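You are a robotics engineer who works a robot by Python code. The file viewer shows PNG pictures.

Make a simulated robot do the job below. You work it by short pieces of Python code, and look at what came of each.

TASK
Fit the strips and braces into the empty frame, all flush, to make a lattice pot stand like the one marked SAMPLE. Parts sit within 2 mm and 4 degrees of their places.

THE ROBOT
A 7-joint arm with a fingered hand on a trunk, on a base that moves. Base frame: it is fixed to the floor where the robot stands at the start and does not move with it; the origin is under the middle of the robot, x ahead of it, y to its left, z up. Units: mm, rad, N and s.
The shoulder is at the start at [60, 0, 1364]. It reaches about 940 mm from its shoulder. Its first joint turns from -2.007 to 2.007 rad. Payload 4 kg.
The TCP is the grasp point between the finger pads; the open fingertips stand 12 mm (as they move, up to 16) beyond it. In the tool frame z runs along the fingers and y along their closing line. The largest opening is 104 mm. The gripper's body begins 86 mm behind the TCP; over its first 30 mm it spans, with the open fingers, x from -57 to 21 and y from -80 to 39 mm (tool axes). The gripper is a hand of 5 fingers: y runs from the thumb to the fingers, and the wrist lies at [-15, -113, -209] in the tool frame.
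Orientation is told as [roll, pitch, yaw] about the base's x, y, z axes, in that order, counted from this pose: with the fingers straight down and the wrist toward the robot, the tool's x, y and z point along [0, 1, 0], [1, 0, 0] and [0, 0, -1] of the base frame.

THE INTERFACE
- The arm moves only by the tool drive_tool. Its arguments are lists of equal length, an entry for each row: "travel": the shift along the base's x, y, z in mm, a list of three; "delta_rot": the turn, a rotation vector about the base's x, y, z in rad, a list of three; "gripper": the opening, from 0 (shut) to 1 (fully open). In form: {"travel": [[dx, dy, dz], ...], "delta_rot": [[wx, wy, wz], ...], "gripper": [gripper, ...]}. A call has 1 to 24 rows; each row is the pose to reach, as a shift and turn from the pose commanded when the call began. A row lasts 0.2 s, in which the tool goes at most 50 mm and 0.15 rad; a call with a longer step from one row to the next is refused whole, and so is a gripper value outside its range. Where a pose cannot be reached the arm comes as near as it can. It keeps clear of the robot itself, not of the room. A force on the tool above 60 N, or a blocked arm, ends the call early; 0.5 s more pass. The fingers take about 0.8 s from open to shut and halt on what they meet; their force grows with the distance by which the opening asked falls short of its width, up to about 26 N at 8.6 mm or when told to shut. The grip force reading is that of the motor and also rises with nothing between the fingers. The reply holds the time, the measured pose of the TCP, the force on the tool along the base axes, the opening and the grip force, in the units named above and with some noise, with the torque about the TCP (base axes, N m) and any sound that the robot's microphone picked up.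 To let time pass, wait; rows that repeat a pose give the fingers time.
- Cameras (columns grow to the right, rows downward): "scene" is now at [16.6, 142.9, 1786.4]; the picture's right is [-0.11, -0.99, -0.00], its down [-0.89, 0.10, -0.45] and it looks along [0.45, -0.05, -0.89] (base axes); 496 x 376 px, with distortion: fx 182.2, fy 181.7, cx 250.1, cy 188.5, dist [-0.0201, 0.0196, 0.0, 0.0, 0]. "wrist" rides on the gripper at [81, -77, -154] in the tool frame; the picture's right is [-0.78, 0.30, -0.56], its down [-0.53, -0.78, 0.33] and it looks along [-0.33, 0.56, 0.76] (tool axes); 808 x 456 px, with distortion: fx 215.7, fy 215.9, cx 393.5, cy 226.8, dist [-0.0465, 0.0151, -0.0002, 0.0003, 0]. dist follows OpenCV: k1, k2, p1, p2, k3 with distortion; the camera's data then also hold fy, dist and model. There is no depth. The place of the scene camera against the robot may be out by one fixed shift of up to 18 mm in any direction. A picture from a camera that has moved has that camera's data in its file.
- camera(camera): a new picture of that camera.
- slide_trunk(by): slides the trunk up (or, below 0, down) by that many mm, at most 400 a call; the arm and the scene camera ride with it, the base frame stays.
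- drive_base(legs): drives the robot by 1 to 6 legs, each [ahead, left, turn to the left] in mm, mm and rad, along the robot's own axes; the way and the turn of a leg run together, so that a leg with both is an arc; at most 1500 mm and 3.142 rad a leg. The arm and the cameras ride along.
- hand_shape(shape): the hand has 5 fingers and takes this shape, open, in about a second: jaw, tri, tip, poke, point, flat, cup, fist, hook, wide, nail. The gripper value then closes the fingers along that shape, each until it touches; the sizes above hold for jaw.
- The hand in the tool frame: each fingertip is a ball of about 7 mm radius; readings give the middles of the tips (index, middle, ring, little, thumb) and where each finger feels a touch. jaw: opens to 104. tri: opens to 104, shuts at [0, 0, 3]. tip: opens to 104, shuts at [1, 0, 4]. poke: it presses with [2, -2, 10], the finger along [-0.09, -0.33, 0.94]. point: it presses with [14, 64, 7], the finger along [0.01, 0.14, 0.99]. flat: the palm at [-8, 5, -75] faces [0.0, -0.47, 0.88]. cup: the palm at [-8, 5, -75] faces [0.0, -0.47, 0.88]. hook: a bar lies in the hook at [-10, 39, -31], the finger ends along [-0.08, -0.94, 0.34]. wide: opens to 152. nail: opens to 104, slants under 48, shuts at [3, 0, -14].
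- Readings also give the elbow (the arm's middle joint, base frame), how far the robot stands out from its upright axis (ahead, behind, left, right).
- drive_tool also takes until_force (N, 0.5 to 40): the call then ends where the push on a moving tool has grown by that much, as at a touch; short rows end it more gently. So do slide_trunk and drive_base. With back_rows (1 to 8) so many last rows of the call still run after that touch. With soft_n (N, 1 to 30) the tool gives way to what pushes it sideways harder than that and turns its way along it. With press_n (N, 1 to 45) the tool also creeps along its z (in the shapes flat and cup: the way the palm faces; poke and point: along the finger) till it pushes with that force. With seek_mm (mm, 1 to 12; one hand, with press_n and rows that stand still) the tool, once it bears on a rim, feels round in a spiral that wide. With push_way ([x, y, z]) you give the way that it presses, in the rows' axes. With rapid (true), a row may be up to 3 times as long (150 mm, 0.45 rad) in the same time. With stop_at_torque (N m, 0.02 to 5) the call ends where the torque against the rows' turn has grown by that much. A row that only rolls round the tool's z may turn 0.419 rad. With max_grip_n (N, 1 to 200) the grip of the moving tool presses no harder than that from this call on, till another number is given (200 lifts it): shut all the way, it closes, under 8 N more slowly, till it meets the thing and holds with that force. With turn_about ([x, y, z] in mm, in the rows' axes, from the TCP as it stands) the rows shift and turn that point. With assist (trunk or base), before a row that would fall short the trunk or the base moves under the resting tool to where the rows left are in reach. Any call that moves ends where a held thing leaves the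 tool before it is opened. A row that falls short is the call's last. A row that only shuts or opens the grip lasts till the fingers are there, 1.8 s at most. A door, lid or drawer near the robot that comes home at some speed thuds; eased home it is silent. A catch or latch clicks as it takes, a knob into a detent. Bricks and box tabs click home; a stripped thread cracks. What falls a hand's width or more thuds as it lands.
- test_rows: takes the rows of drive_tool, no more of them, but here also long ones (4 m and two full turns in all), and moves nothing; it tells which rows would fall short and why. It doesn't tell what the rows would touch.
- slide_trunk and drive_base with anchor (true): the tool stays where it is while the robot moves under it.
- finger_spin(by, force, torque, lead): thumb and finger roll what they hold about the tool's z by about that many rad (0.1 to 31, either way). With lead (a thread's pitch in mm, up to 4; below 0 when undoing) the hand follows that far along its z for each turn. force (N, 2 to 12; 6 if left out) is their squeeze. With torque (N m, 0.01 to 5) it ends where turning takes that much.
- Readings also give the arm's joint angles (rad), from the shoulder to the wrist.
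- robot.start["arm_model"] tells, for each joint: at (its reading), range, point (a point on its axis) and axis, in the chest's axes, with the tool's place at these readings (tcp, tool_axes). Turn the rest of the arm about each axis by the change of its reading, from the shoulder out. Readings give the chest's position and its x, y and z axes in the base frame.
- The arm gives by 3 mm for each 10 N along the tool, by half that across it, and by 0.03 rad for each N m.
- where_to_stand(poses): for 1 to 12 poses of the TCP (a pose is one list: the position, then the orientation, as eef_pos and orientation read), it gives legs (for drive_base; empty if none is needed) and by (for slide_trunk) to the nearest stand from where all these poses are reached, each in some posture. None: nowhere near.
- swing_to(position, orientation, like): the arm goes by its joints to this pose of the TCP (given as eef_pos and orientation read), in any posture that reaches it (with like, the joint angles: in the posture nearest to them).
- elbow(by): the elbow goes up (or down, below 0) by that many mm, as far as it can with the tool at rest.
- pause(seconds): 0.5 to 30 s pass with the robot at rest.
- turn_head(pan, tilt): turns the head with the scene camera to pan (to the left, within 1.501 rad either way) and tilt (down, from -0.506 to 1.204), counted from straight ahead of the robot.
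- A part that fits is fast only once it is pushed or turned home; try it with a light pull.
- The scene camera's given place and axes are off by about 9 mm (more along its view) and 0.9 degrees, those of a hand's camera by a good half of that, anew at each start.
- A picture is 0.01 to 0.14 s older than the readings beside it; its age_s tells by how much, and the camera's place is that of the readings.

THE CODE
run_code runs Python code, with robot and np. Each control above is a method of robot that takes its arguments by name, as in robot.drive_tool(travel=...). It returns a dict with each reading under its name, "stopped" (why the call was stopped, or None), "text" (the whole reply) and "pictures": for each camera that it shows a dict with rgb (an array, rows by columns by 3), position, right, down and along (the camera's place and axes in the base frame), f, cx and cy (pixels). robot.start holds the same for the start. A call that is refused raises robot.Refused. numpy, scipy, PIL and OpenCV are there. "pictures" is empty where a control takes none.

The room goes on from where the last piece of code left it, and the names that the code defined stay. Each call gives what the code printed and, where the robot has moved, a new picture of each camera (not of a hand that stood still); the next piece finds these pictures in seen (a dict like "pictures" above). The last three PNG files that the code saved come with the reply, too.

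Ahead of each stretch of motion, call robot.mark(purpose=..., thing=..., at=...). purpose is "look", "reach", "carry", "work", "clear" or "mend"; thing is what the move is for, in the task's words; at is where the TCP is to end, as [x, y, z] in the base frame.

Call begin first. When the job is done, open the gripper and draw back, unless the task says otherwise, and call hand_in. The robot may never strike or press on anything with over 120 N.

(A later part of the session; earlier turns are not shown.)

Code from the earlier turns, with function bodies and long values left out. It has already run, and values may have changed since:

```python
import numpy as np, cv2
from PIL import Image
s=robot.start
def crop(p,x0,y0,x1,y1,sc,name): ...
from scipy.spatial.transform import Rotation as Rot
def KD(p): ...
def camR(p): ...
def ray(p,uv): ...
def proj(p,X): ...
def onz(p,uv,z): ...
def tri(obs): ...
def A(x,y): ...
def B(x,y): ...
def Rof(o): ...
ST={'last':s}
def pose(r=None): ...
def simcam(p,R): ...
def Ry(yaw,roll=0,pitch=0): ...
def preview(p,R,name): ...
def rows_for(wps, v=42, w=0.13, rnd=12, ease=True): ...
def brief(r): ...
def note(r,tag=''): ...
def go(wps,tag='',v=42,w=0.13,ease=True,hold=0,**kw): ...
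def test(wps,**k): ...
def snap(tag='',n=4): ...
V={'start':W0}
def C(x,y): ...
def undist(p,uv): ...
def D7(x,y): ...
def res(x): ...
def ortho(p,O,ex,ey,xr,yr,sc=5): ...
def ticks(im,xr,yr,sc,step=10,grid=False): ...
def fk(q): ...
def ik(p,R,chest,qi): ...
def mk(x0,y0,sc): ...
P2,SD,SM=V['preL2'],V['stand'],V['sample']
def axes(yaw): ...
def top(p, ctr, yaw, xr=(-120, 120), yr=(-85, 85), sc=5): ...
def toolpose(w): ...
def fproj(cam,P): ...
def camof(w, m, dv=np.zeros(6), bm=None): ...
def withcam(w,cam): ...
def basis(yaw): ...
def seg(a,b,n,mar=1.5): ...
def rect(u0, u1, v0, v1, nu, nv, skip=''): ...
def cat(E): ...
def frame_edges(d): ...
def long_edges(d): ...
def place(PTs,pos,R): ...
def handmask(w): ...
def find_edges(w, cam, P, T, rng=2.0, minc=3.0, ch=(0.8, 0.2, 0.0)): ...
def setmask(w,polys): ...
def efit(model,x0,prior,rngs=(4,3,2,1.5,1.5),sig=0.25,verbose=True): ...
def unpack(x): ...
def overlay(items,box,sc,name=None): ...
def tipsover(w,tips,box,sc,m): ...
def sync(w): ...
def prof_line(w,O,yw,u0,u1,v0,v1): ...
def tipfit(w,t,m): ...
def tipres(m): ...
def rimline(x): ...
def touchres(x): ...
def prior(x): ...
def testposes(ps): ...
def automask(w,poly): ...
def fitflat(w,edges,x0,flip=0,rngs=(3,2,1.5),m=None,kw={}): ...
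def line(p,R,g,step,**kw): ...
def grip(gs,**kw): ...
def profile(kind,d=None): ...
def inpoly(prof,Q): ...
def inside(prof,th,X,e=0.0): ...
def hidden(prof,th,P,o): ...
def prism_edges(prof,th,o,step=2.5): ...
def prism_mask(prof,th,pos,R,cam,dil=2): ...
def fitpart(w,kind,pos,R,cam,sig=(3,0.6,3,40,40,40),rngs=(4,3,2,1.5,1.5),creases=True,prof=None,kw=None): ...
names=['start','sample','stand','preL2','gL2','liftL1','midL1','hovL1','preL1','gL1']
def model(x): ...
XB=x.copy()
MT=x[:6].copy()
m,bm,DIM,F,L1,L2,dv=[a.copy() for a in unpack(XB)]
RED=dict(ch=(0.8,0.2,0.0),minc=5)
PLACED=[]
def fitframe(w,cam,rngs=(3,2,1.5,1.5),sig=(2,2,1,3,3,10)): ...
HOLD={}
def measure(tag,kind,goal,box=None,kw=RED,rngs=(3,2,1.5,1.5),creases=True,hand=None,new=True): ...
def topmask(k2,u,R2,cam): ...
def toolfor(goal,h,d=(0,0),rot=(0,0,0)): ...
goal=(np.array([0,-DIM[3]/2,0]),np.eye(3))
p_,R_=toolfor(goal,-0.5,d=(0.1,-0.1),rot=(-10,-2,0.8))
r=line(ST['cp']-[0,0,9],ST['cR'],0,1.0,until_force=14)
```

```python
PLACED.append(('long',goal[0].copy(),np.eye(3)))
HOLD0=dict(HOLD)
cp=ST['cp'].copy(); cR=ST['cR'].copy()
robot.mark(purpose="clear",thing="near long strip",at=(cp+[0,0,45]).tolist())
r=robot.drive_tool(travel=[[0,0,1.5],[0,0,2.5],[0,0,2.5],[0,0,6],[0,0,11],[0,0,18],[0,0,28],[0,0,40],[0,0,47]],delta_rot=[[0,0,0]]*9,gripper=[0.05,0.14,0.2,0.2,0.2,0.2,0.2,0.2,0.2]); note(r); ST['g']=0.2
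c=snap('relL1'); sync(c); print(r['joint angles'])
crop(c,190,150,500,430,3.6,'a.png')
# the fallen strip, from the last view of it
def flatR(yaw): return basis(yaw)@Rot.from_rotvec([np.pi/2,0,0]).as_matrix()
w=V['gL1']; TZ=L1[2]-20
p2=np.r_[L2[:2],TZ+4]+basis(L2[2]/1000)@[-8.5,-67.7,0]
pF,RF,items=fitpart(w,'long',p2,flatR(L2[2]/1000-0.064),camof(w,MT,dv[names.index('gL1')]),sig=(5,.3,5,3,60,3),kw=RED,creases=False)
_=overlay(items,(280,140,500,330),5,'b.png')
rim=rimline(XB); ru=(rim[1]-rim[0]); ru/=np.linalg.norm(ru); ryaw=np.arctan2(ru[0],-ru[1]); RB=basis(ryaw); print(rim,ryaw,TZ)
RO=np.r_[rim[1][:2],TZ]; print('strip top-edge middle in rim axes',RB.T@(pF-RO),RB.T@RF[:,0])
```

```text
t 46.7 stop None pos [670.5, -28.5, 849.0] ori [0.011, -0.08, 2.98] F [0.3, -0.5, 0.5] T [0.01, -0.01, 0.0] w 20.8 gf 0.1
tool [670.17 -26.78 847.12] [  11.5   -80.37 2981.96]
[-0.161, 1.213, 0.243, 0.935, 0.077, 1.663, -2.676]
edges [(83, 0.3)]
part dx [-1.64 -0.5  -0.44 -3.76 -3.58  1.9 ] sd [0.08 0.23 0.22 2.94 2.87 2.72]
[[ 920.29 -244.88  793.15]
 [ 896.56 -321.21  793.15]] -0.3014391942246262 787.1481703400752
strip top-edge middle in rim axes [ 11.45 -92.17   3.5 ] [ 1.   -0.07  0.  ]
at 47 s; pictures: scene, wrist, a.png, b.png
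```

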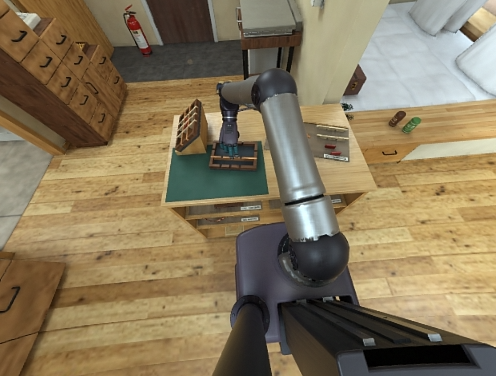

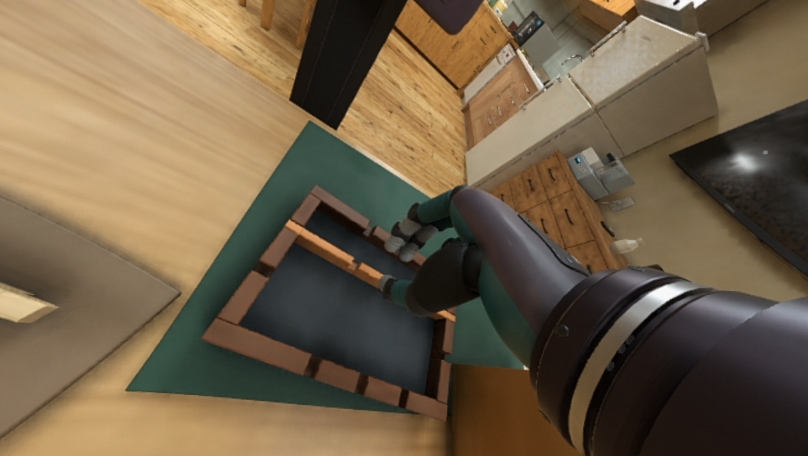

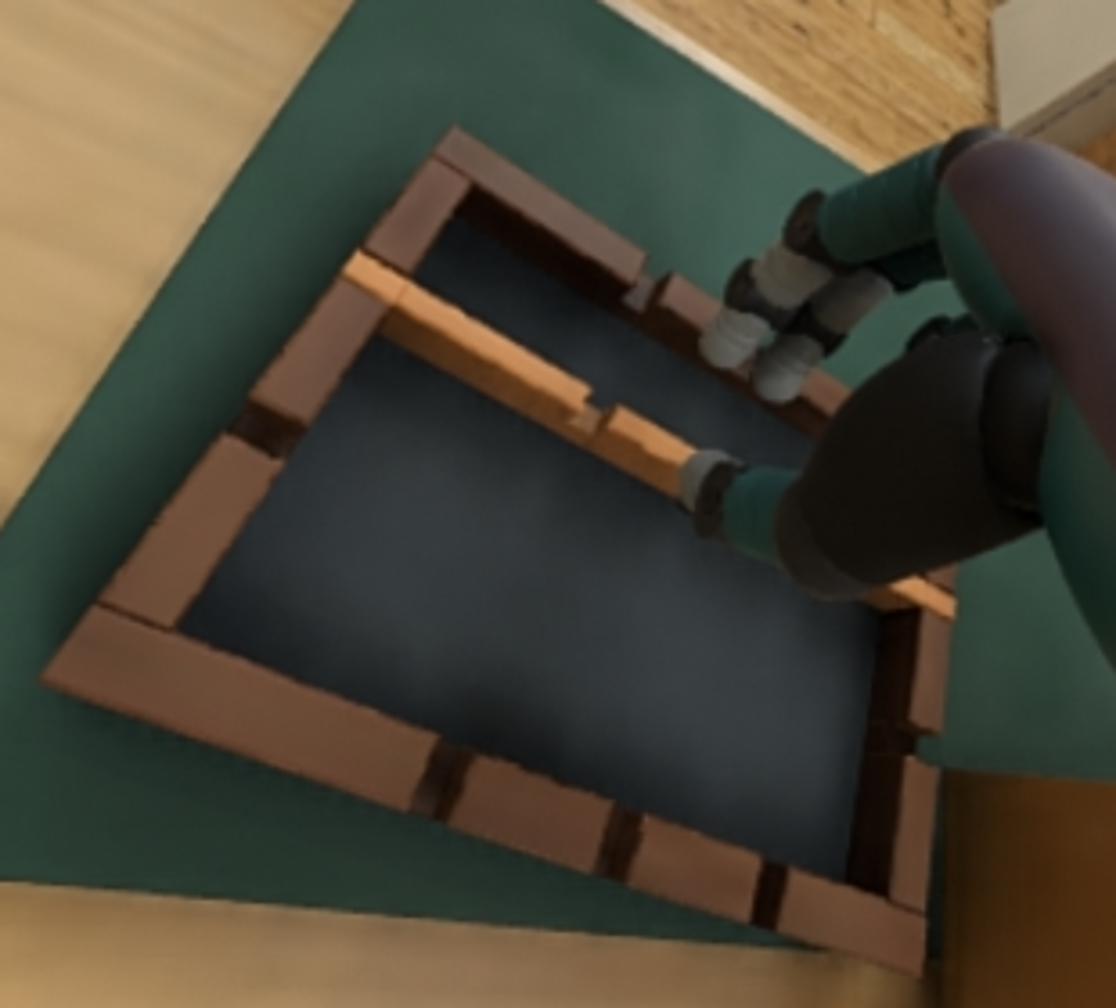

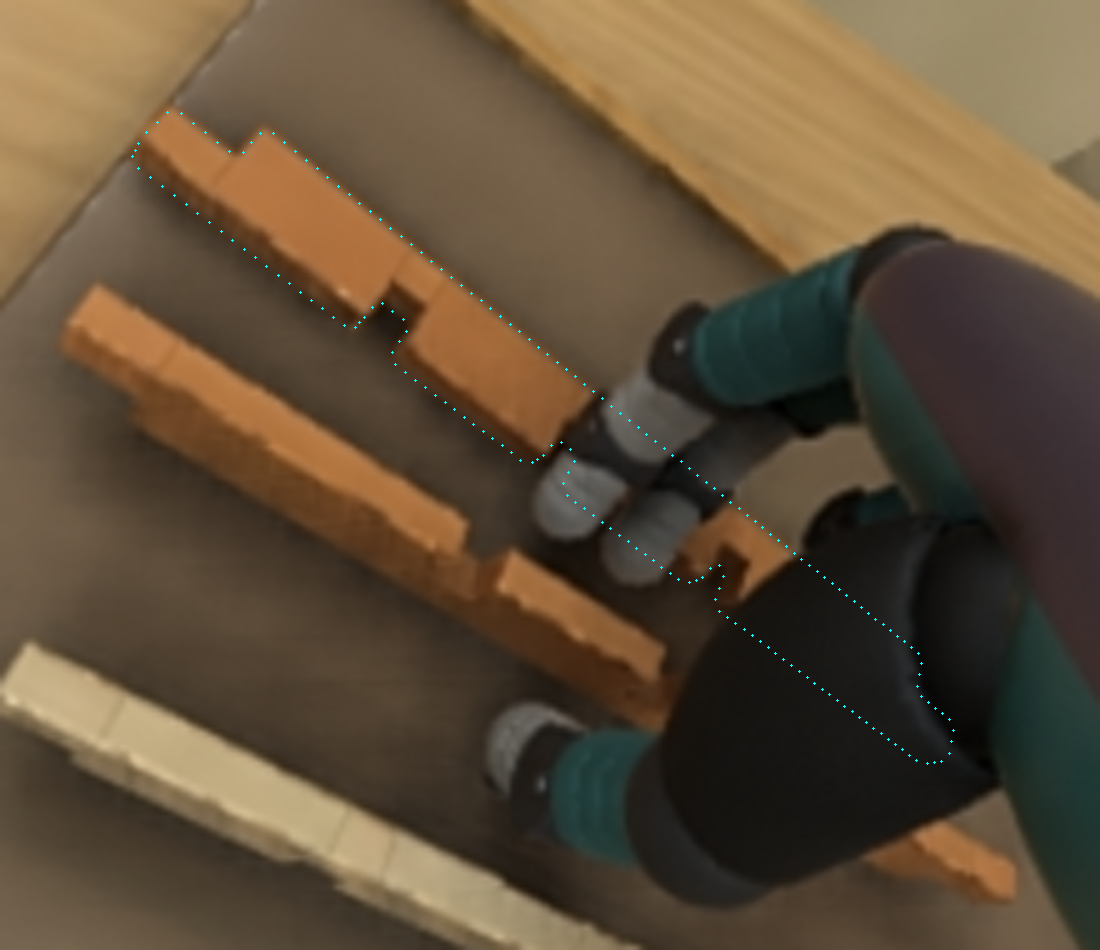

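```python
Rpush=Rot.from_rotvec(RB[:,0]*0.2).as_matrix()@Ry(ryaw)
THB=np.array([-0.5,-38.5,2.5])
def thumbat(u,v,w): return RO+RB@[u,v,w]-Rpush@THB
hv=thumbat(16,-108,38); print(hv)
wpa=[([674,-50,872],Ry(2.75),0.3),([700,-160,882],Ry(1.2),0.5)]
wpb=[(hv+[-10,15,28],Rot.from_rotvec([0,0,0.2]).as_matrix()@Rpush,0.6),(hv,Rpush,0.6,15)]
t=testposes([(a[0],a[1]) for a in wpa+wpb]+[(thumbat(16,-108,8),Rpush),(thumbat(16,-26,8),Rpush),(thumbat(16,-10,26),Rpush)])
if 'every row' in t['text']:
    robot.mark(purpose="mend",thing="fallen long strip (stand it up against the rim)",at=thumbat(16,-108,8).tolist())
    r=go(wpa,w=0.14); print(r['joint angles'])
    t=test(wpb,w=0.14)
    if 'every row' in t['text']:
        r=go(wpb,w=0.14); print(r['joint angles'],r['fingertips'])
        c=snap('m0'); sync(c)
```

```text
[ 824.38 -315.    835.25]
would fall short: row 4 (row 4: joint 4 at its end (1 is at the shoulder); short by 24.0 mm and 4.171 rad; another posture of the arm reaches the last pose; with assist the robot looks for a place from which the rows are in reach)
fingertips at the last pose, as now bent (base frame): [[938.0, -342.0, 824.0], [933.0, -360.0, 825.0], [894.0, -363.0, 877.0], [888.0, -374.0, 884.0], [901.0, -339.0, 818.0]]
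at 47 s; pictures: scene, wrist
```

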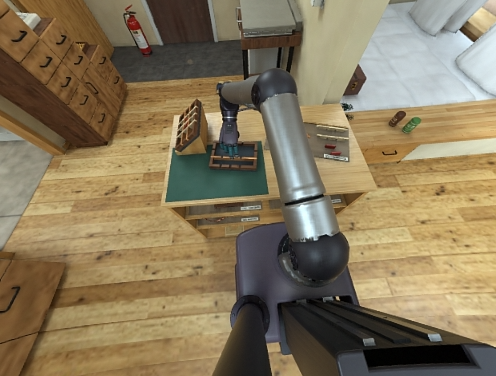

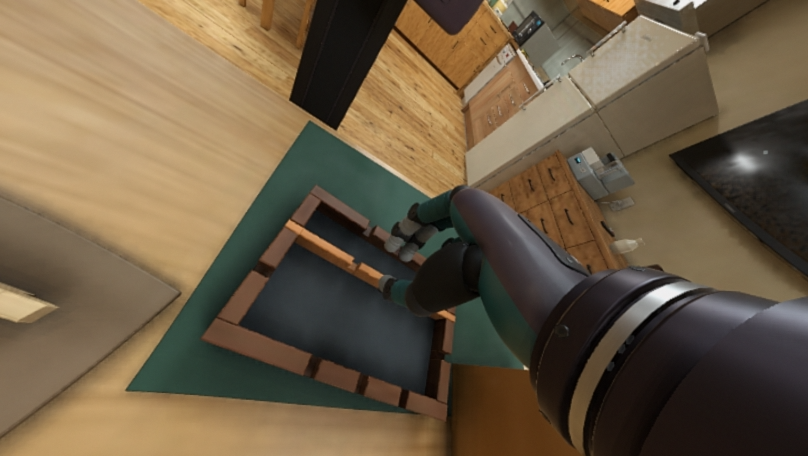

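```python
t=test(wpa,w=0.14)
if 'every row' in t['text']:
    robot.mark(purpose="mend",thing="fallen long strip (stand it up against the rim)",at=thumbat(16,-108,8).tolist())
    r=go(wpa,w=0.14); print(r['joint angles'])
    t=testposes([(a[0],a[1]) for a in wpb]+[(thumbat(16,-108,8),Rpush),(thumbat(16,-26,8),Rpush),(thumbat(16,-10,26),Rpush)])
    t2=test(wpb,w=0.14)
    if 'every row' in t['text'] and 'every row' in t2['text']:
        r=go(wpb,w=0.14); print(r['joint angles'],r['fingertips'])
        c=snap('m0'); sync(c)
```

```text
every row is in reach
fingertips at the last pose, as now bent (base frame): [[698.0, -142.0, 880.0], [715.0, -148.0, 880.0], [720.0, -177.0, 939.0], [731.0, -182.0, 946.0], [692.0, -179.0, 881.0]]
t 50.1 stop None pos [699.3, -162.2, 884.0] ori [-0.003, -0.001, 1.2] F [0.4, -0.8, 0.8] T [0.01, -0.01, 0.03] w 51.3 gf 0.0
[0.262, 0.789, 0.14, 1.641, 0.831, 0.763, -2.004]
every row is in reach
fingertips at the last pose, as now bent (base frame): [[953.0, -347.0, 828.0], [947.0, -364.0, 828.0], [894.0, -363.0, 877.0], [888.0, -374.0, 884.0], [887.0, -336.0, 815.0]]
every row is in reach
fingertips at the last pose, as now bent (base frame): [[859.0, -318.0, 840.0], [854.0, -335.0, 840.0], [800.0, -334.0, 889.0], [795.0, -345.0, 896.0], [793.0, -307.0, 827.0]]
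t 53.3 stop None pos [822.7, -318.5, 836.5] ori [0.003, -0.196, -0.301] F [-0.5, -0.3, 1.1] T [0.03, 0.0, -0.01] w 61.1 gf 0.0
[-0.127, 1.018, -0.442, 1.593, 2.705, 0.283, -2.321] [[8.8, 37.9, 3.3], [-8.9, 38.8, 3.9], [-24.0, -6.8, -54.7], [-35.9, -8.6, -62.3], [0.1, -38.2, 3.3]]
tool [ 823.89 -317.39  837.38] [   1.86 -196.58 -300.24]
at 53 s; pictures: scene, wrist
```

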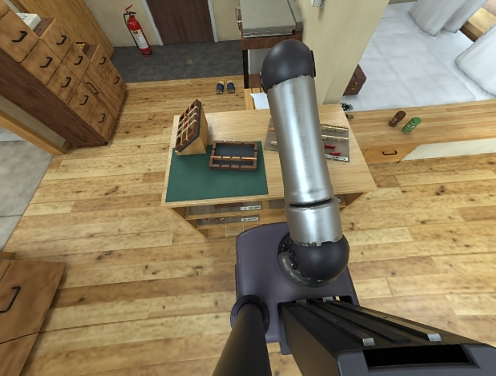

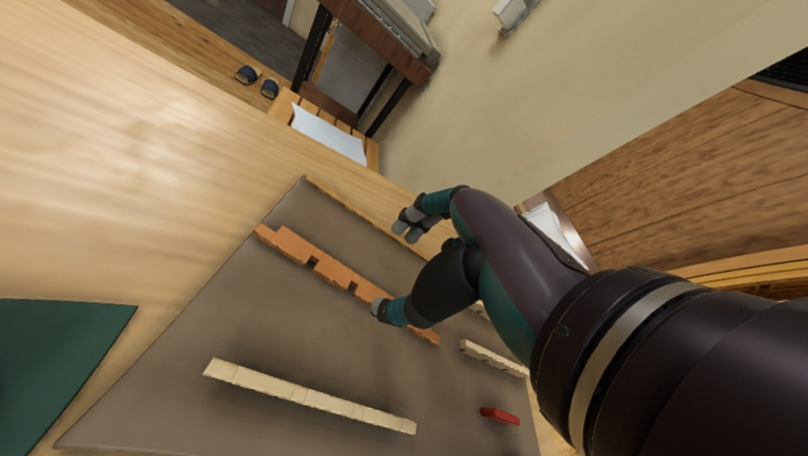

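```python
THB=np.array(r['fingertips'][4])
setmask(c,[[(388,236),(398,208),(462,180),(520,200),(808,280),(808,456),(540,456),(520,360),(482,305),(430,332),(400,332),(370,324),(365,298),(408,290),(420,256),(405,250)]])
pF,RF,items=fitpart(c,'long',pF,RF,camof(c,MT),sig=(5,.3,5,3,60,3),kw=RED,creases=False)
print(RB.T@(pF-RO),RB.T@RF[:,0])
def thumbnow(w):
    a,b=toolpose(w); return RB.T@(a+b@np.array(ST['last']['fingertips'][4])-RO)
print(thumbnow(c))
Image.fromarray(top(withcam(V['preL2'],camof(V['preL2'],MT)),RO+[0,0,20],ryaw,(-100,300),(-20,200),3)).save('a.png')
r=line(thumbat(16,-106,4.5),Rpush,0.6,3,first=4,until_force=1.5)
c=snap('m1'); sync(c); print(thumbnow(c),r.get('touch'))
```

```text
edges [(130, 0.2)]
part dx [-0.29 -0.14 -0.7  -1.77 -1.57  1.83] sd [0.08 0.21 0.12 2.93 1.43 2.45]
[ 11.21 -91.45   3.35] [ 1.   -0.07  0.  ]
[  17.86 -107.35   39.53]
t 56.2 stop stopped in row 12: the force on the tool changed by as much as was asked; the commanded pose now lies on the row's line, as far along as the tool got pos [826.9, -316.7, 808.5] ori [-0.008, -0.207, -0.298] F [-0.6, 0.5, -0.3] T [-0.02, 0.0, 0.0] w 61.8 gf 0.2
tool [ 827.95 -316.51  808.11] [  -9.57 -206.15 -299.15]
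[  15.69 -104.73    9.79] None
at 56 s; pictures: scene, wrist, a.png
```

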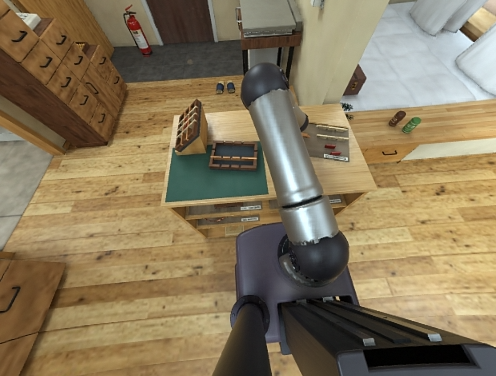

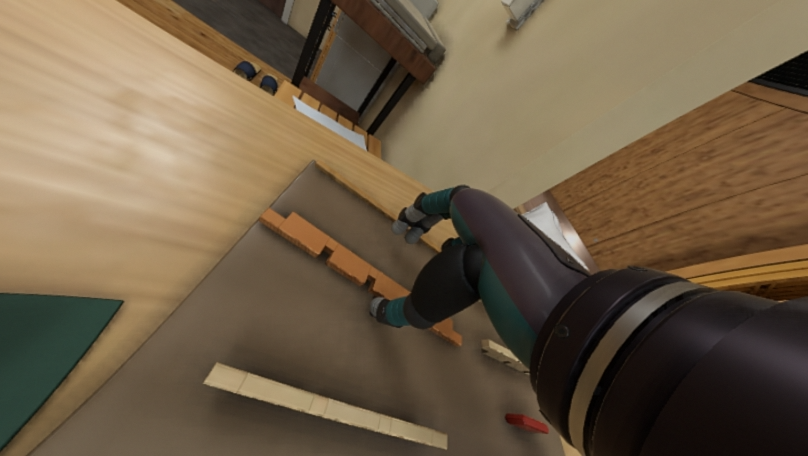

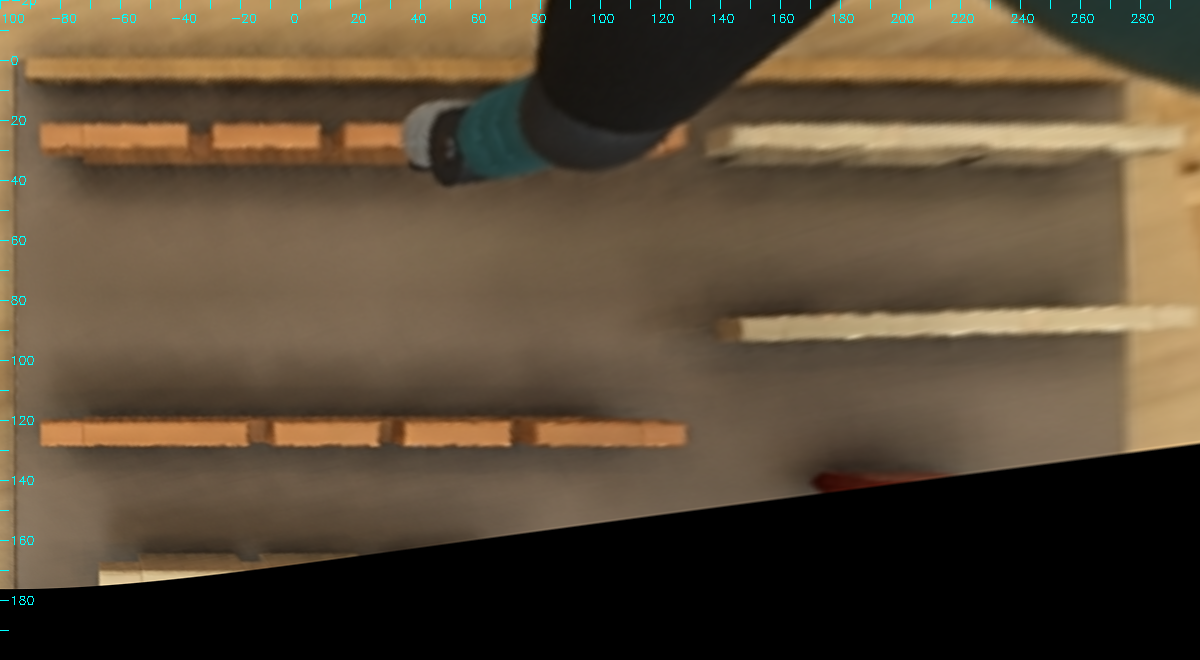

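```python
robot.mark(purpose="mend",thing="fallen long strip (slide it to the rim)",at=thumbat(16,-27,8.5).tolist())
r=line(thumbat(16,-23,8.5),Rpush,0.6,4,until_force=3)
c=snap('m2'); sync(c); print(thumbnow(c),r.get('touch'),r['joint angles'])
crop(c,240,170,520,380,4.5,'a.png')
```

```text
t 60.4 stop stopped in row 18: the force on the tool changed by as much as was asked; the commanded pose now lies on the row's line, as far along as the tool got pos [884.9, -334.2, 807.1] ori [0.002, -0.201, -0.303] F [0.6, 0.3, 1.3] T [0.04, 0.08, -0.04] w 60.4 gf 0.1
tool [ 884.31 -333.82  808.24] [   0.78 -202.05 -302.3 ]
[ 16.64 -44.31  11.71] [None, None, None, None, [2.6, -42.1, 12.1]] [-0.079, 1.192, -0.447, 1.306, 2.436, 0.201, -2.005]
at 60 s; pictures: scene, wrist, a.png
```

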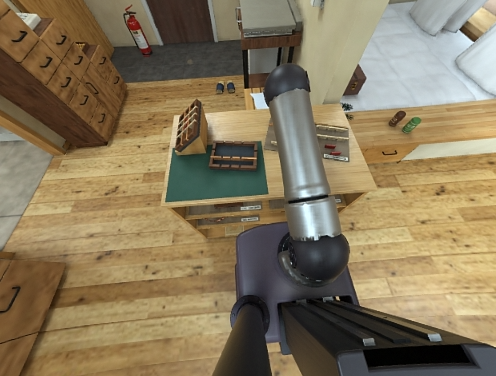

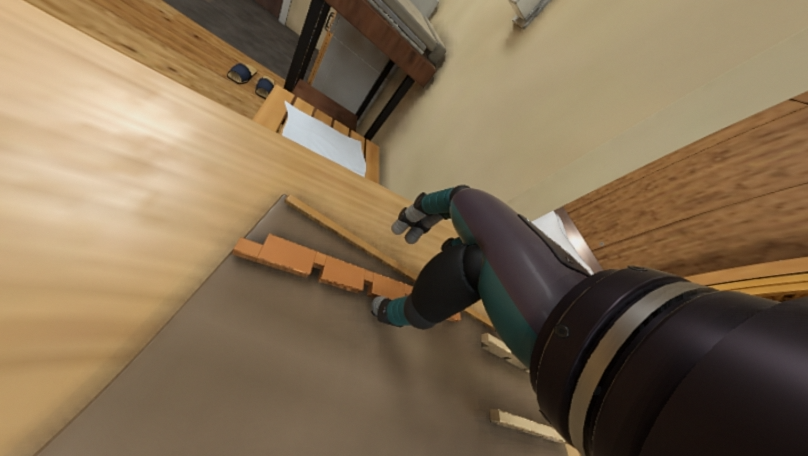

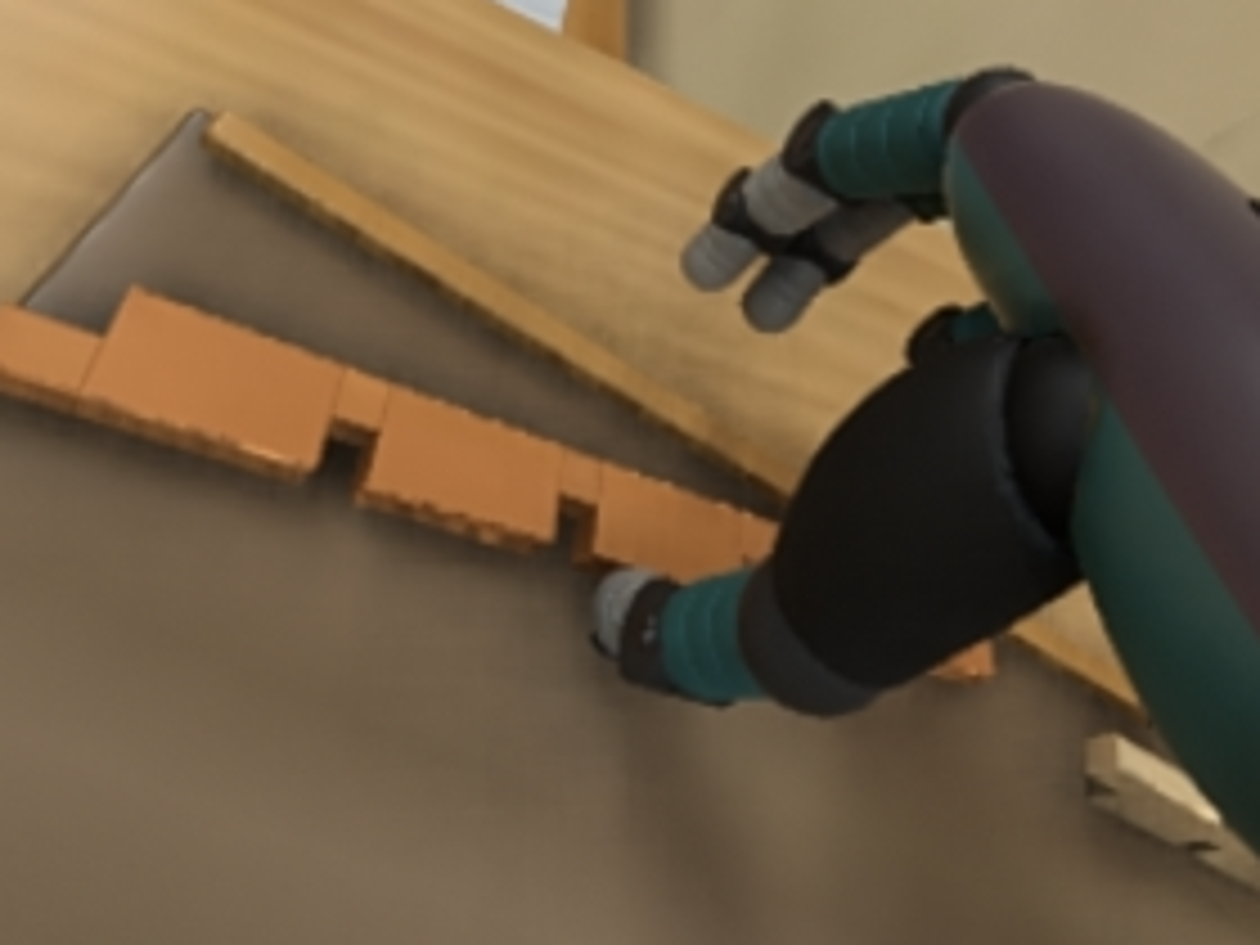

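```python
print(r['text'])
setmask(c,[[(388,236),(398,208),(462,180),(520,200),(808,280),(808,456),(540,456),(520,360),(482,305),(430,332),(400,332),(370,324),(365,298),(408,290),(420,256),(405,250)]])
pg=RO+RB@[13,-39,3.5]
pF,RF,items=fitpart(c,'long',pg,flatR(ryaw+0.2),camof(c,MT),sig=(5,3,5,3,100,3),kw=RED,creases=False,rngs=(8,6,4,3,2,1.5))
print(RB.T@(pF-RO),RB.T@RF[:,0])
overlay(items,(225,200,480,340),5,'a.png')
i1=tipsover(c,[r['fingertips'][4]],(355,280,425,340),10,MT); i2=tipsover(SM,s['fingertips'][4:],(350,295,420,355),10,MT)
Image.fromarray(np.hstack([i1,i2])).save('b.png')
```

```text
time_s: 60.4
eef_pos: [884.9, -334.2, 807.1]
orientation: [0.002, -0.201, -0.303]
wrist_force: [0.6, 0.3, 1.3]
ft_torque: [0.04, 0.08, -0.04]
gripper_width: 60.4
grip_force: 0.1
shape: tri
fingertips: [[8.8, 37.9, 3.3], [-8.9, 38.8, 3.9], [-24.0, -6.8, -54.7], [-35.9, -8.6, -62.3], [-1.0, -37.5, 1.9]]
touch: [-, -, -, -, [2.6, -42.1, 12.1]]
joint angles: [-0.079, 1.192, -0.447, 1.306, 2.436, 0.201, -2.005]
elbow: [524.2, -170.8, 1240.8]
joints allow a turn about the tool's z of: [1.745, -1.745]
trunk travel left (down, up): [-690.0, 300.0]
robot x, y, heading: [137.2, -197.9, 0.001]
stands out: [804.0, 276.0, 276.0, 276.0]
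chest position: [141.9, -196.1, 1110.6]
chest axes: [[1.0, -0.0033, -0.002], [0.0033, 1.0, -0.0005], [0.002, 0.0005, 1.0]]
head pan, tilt: [-0.112, 1.105]
stopped in row 18: the force on the tool changed by as much as was asked; the commanded pose now lies on the row's line, as far along as the tool got
edges [(121, 0.16)]
part dx [ -1.28   0.16  -4.05  -0.13 -12.67  -1.75] sd [0.05 0.27 0.14 2.96 1.43 2.54]
[ 10.94 -35.28   3.66] [ 0.98  0.19 -0.  ]
at 60 s; pictures: a.png, b.png
```

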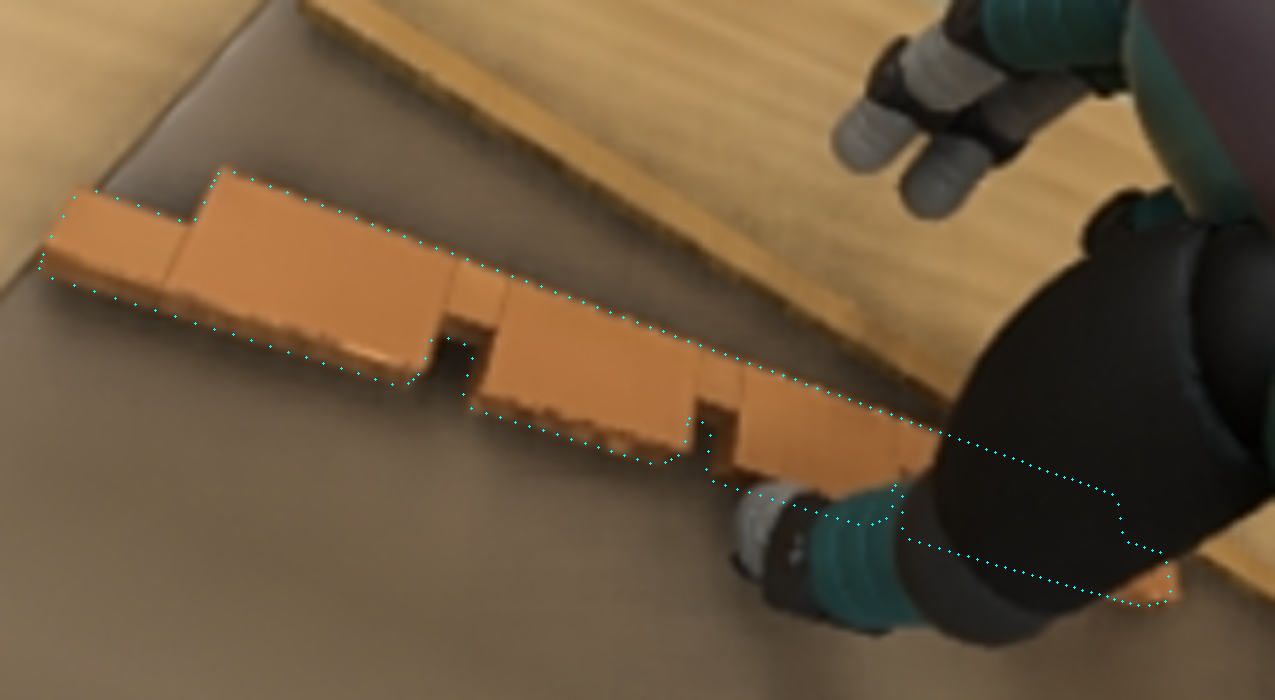

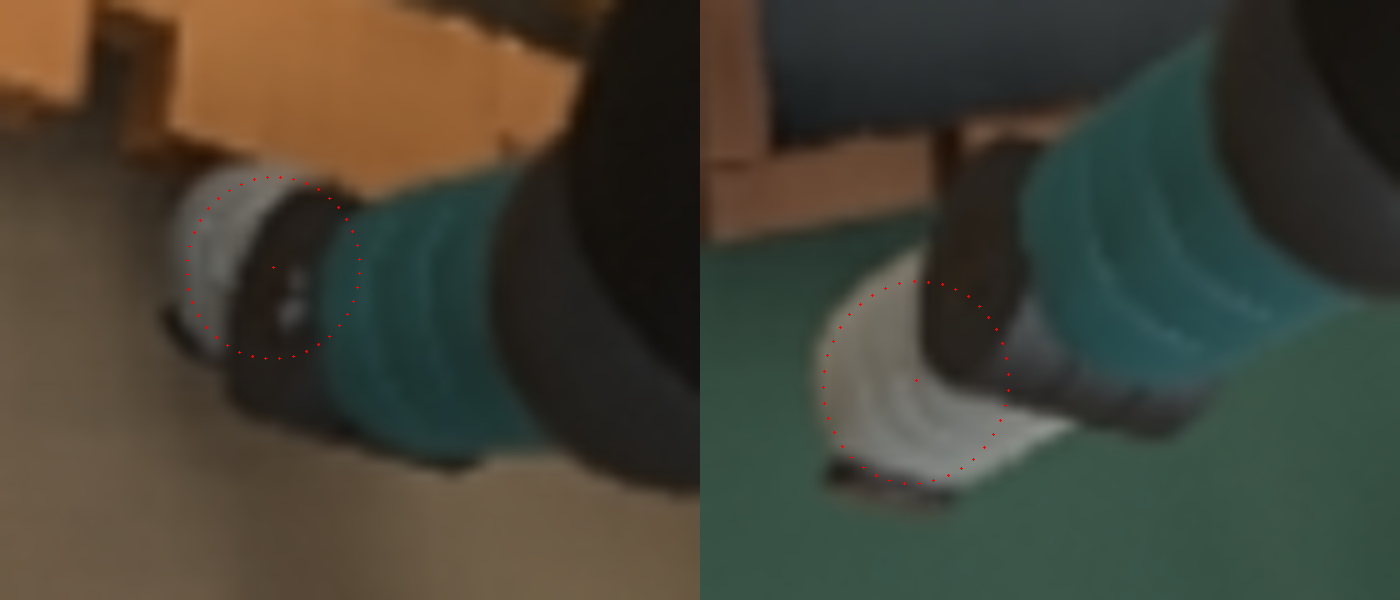

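```python
Rp2=Ry(ryaw); THB2=np.array([-0.3,-49.3,2.8])
def th2(u,v,w): return RO+RB@[u,v,w]-Rp2@THB2
a=thumbnow(c)
r=go([(thumbat(16.5,-46,14),Rpush,0.6,3),(th2(16,-46,13),Rp2,0.82,4)],w=0.05)
c=snap('m3'); sync(c); print(thumbnow(c),r.get('touch'),r['fingertips'])
THB2=np.array(r['fingertips'][4])
r=line(th2(16,-46,6),Rp2,0.82,1.2,until_force=1.5)
c=snap('m4'); sync(c); print(thumbnow(c),r.get('touch'),r['fingertips'])
Image.fromarray(tipsover(c,[r['fingertips'][4]],(330,270,440,360),9,MT)).save('b.png')
```

```text
t 63.0 stop None pos [894.7, -336.8, 800.0] ori [0.003, 0.0, -0.302] F [-1.3, 0.0, 0.6] T [-0.03, -0.04, -0.03] w 83.8 gf 0.0
tool [ 895.14 -336.65  800.61] [  -0.39    0.34 -302.62]
[ 14.5  -48.57  10.48] None [[8.6, 49.0, 4.2], [-9.3, 49.3, 4.2], [-24.0, -6.8, -54.7], [-35.9, -8.6, -62.3], [0.6, -51.8, 3.0]]
t 64.7 stop stopped in row 5: the force on the tool changed by as much as was asked; the commanded pose now lies on the row's line, as far along as the tool got pos [895.8, -337.5, 798.3] ori [0.003, 0.002, -0.302] F [-0.6, 0.2, -0.4] T [0.0, 0.0, -0.01] w 83.7 gf 0.2
tool [ 894.91 -338.22  797.59] [   1.63    2.36 -303.87]
[ 16.   -48.33   7.56] [None, None, None, None, [-0.2, -51.3, 10.0]] [[8.6, 49.0, 4.2], [-9.3, 49.3, 4.2], [-24.0, -6.8, -54.7], [-35.9, -8.6, -62.3], [0.6, -51.8, 3.0]]
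at 65 s; pictures: scene, wrist, b.png
```

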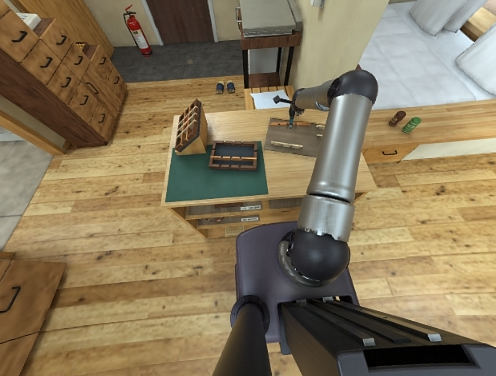

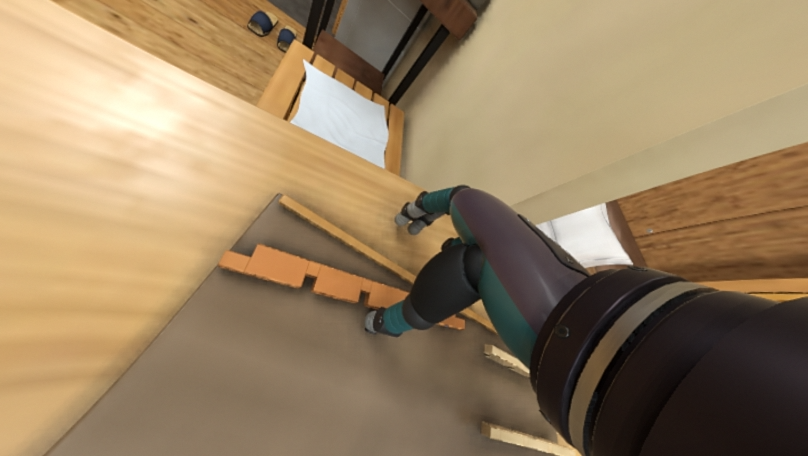

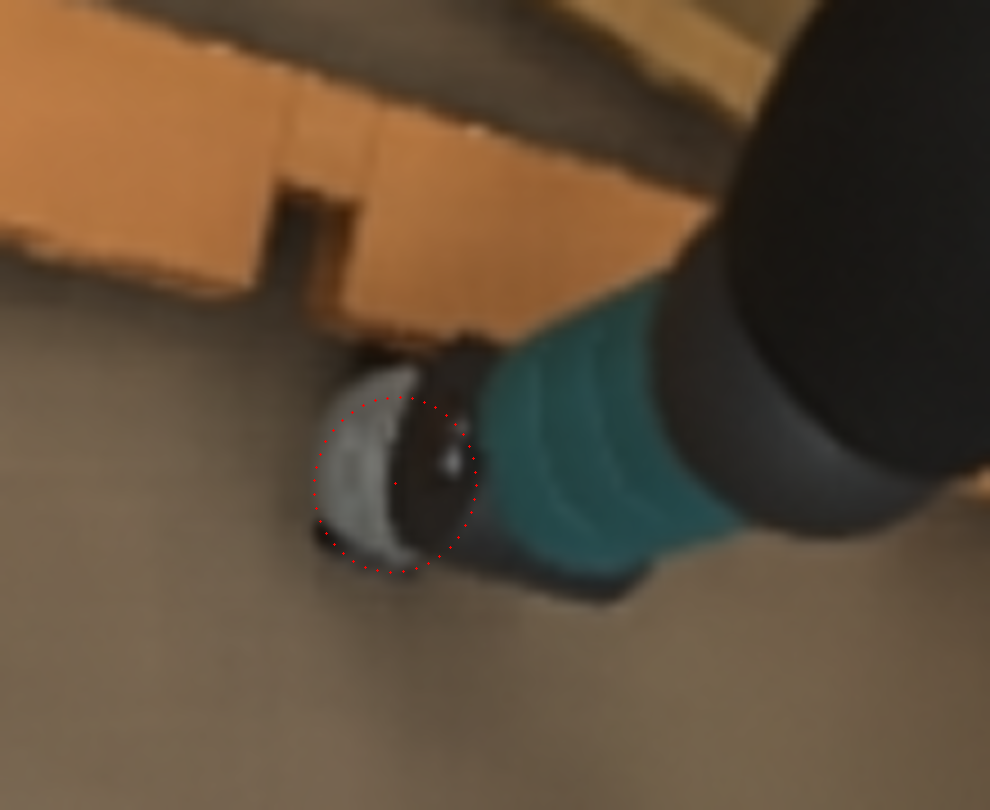

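```python
r=line(th2(15,-23,8.7),Rp2,0.82,2,until_force=3)
c=snap('m5'); sync(c); print(thumbnow(c),r.get('touch'),r['fingertips'][4])
crop(c,230,180,500,370,4.5,'a.png')
```

```text
t 68.4 stop stopped in row 13: the force on the tool changed by as much as was asked; the commanded pose now lies on the row's line, as far along as the tool got pos [919.6, -343.8, 799.1] ori [0.003, 0.002, -0.302] F [-2.8, 0.2, -0.3] T [-0.01, 0.03, -0.02] w 83.3 gf 0.0
tool [ 919.14 -343.29  798.97] [   1.13    0.49 -304.13]
[ 13.64 -23.68   8.85] [None, None, None, None, [0.7, -44.6, 3.5]] [0.6, -51.8, 3.0]
at 68 s; pictures: scene, wrist, a.png
```

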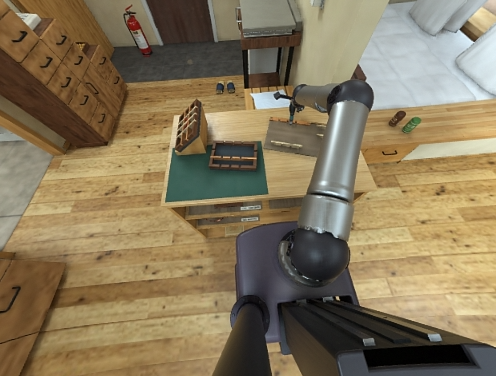

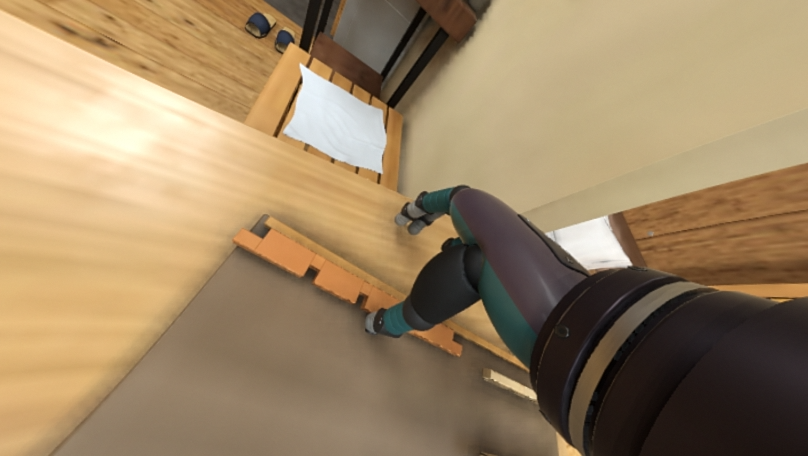

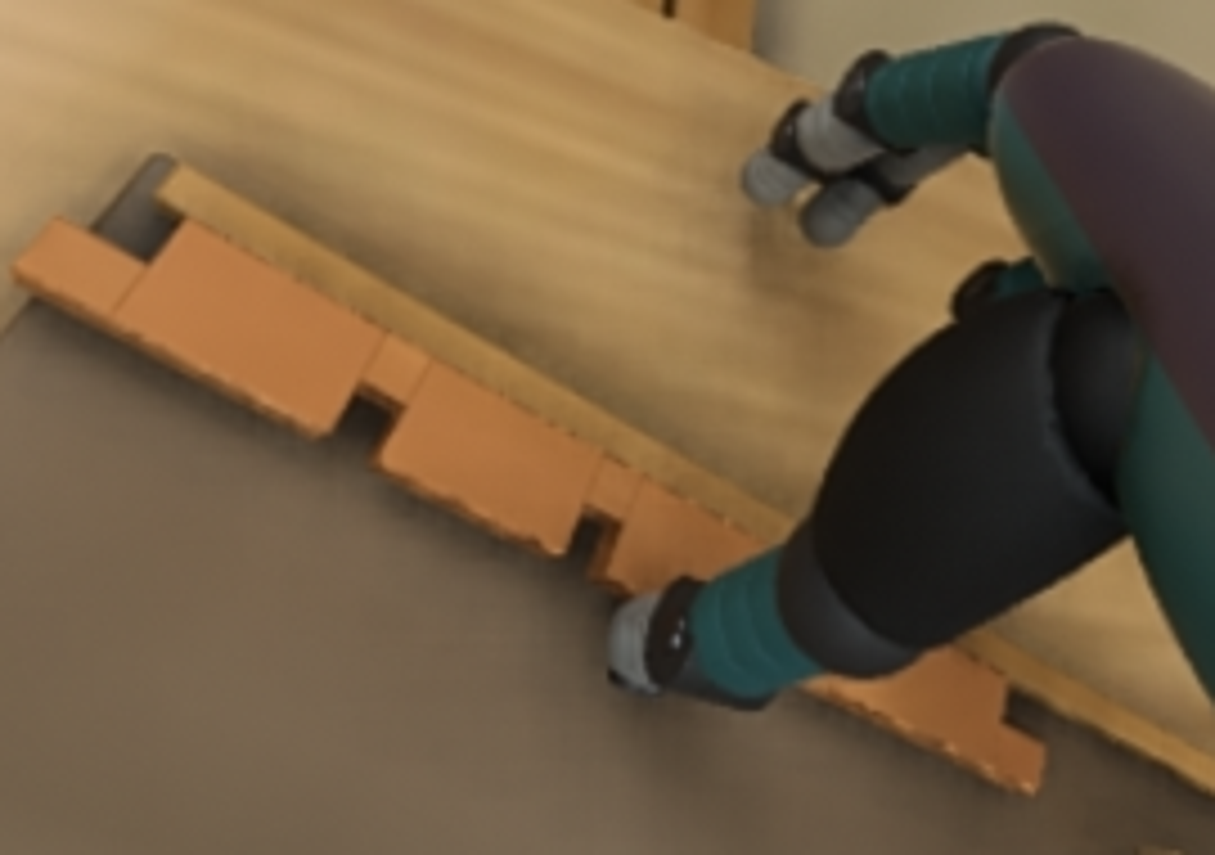

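```python
ims=[top(withcam(V[k],camof(V[k],MT)),RO+[0,0,6],ryaw,(-115,45),(-16,30),7) for k in('gL2','m4','m5')]
Image.fromarray(np.vstack(ims)).save('a.png')
setmask(c,[[(388,236),(398,208),(462,180),(520,200),(808,280),(808,456),(540,456),(520,360),(482,305),(440,330),(400,342),(362,338),(362,310),(402,298),(420,256),(405,250)]])
pF,RF,items=fitpart(c,'long',RO+RB@[9,-18,3.5],flatR(ryaw),camof(c,MT),sig=(5,3,5,3,100,3),kw=RED,creases=False,rngs=(6,4,3,2,1.5))
print(RB.T@(pF-RO),RB.T@RF[:,0])
```

```text
edges [(122, 0.42)]
part dx [-1.96 -0.13 -1.7   1.41 -8.59  9.97] sd [0.08 0.18 0.06 2.92 0.67 1.97]
[  7.04 -16.3    3.37] [ 1.   -0.01  0.01]
at 68 s; pictures: a.png
```

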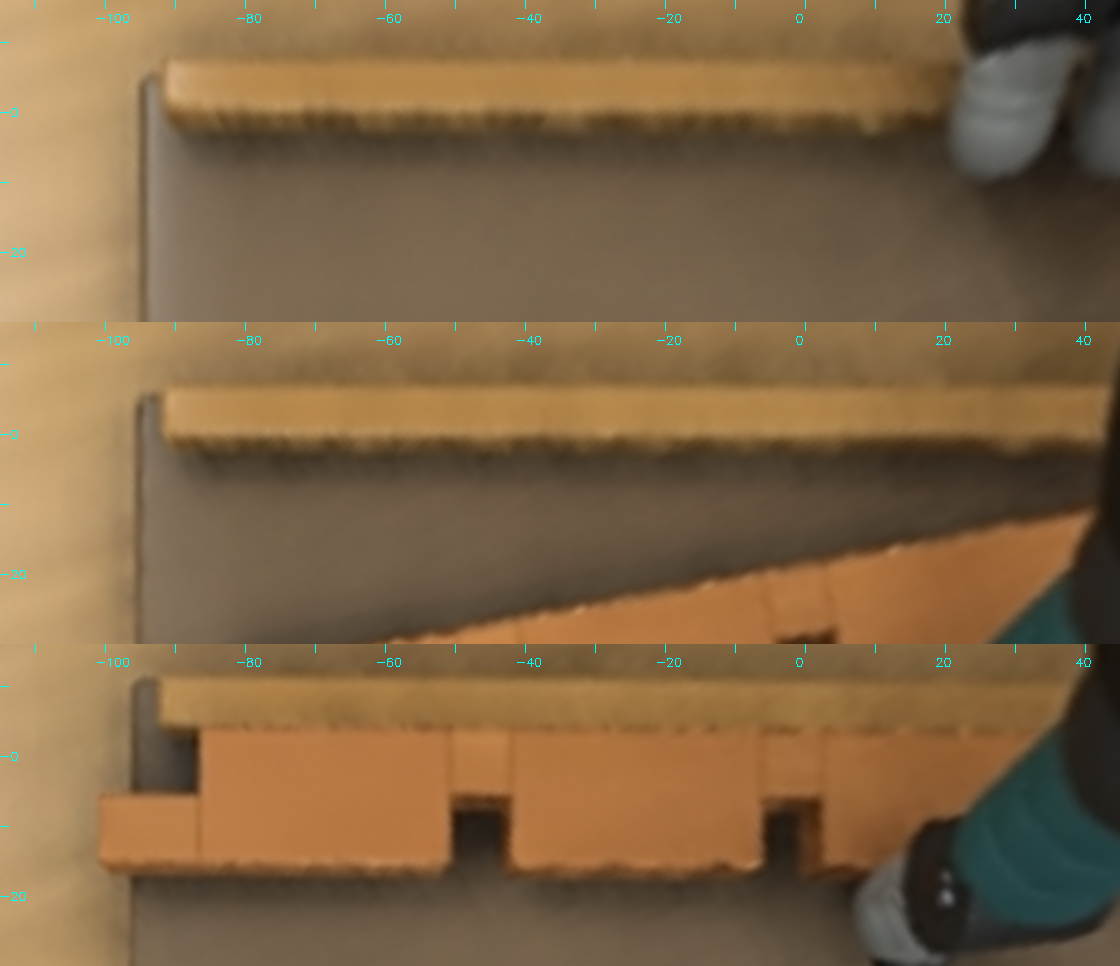

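```python
ims=[top(withcam(V[k],camof(V[k],MT)),RO+[0,0,-4],ryaw,(-200,60),(-160,-60),4) for k in('m4','m5')]
Image.fromarray(np.vstack(ims)).save('a.png')
for k in('m4','m5'):
    w=withcam(V[k],camof(V[k],MT)); im=ortho(w,[1000,-200,783],[0,1,0],[1,0,0],(-20,20),(0,40),5).astype(float).mean((1,2))
    print(k,np.abs(im[5:]-im[:-5]).argmax()/5)
```

```text
m4 8.8
m5 11.0
at 68 s; pictures: a.png
```

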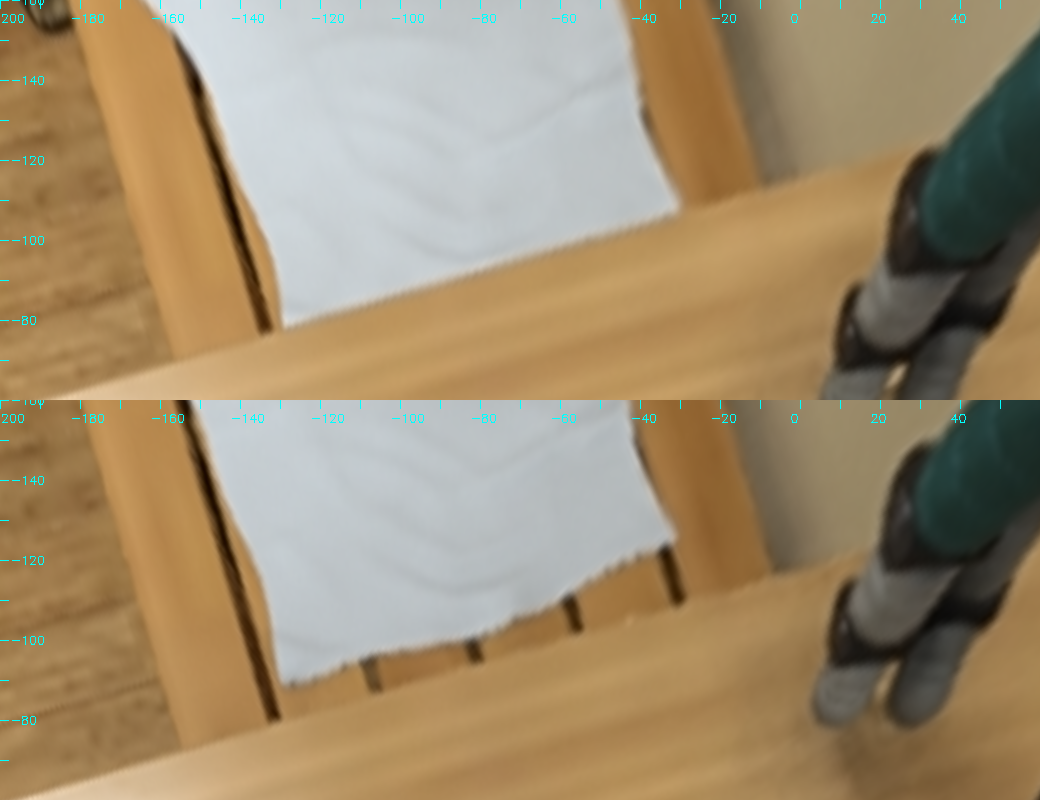

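```python
def ball(th,r_=7.3):
    t=np.radians(th); Cc=np.array([-8*np.sin(t)-20*np.cos(t),20*np.sin(t)]); s_=max(0,8-r_*t); tn=min(t,8/r_)
    return Cc+s_*np.array([np.sin(t),np.cos(t)])+r_*np.array([-np.cos(tn),np.sin(tn)])
def arc(t0,t1,n,ang,f=3):
    tr=[(RB@np.r_[0,ball(t)-ball(t0)]).tolist() for t in np.linspace(t0,t1,n+1)[1:]]
    way=RB@[0,np.cos(np.radians(ang)),-np.sin(np.radians(ang))]
    return note(robot.drive_tool(travel=tr,delta_rot=[[0,0,0]]*n,gripper=[0.82]*n,press_n=f,push_way=way.tolist()))
robot.mark(purpose="mend",thing="fallen long strip (tip it upright)",at=th2(14,-8,26).tolist())
r=arc(0,42,10,15)
c=snap('m6'); sync(c); print(thumbnow(c),r.get('touch'),r['fingertips'][4])
crop(c,230,180,500,370,4.5,'a.png')
```

```text
t 70.8 stop None pos [924.0, -344.3, 810.5] ori [0.003, 0.002, -0.302] F [-0.5, -0.4, 0.3] T [0.02, 0.02, -0.01] w 83.9 gf 0.1
tool [ 924.34 -346.    811.88] [  -0.3     1.88 -303.43]
[ 15.23 -15.92  22.03] [None, None, None, None, [0.1, -43.9, 7.2]] [0.1, -49.8, 2.8]
at 71 s; pictures: scene, wrist, a.png
```

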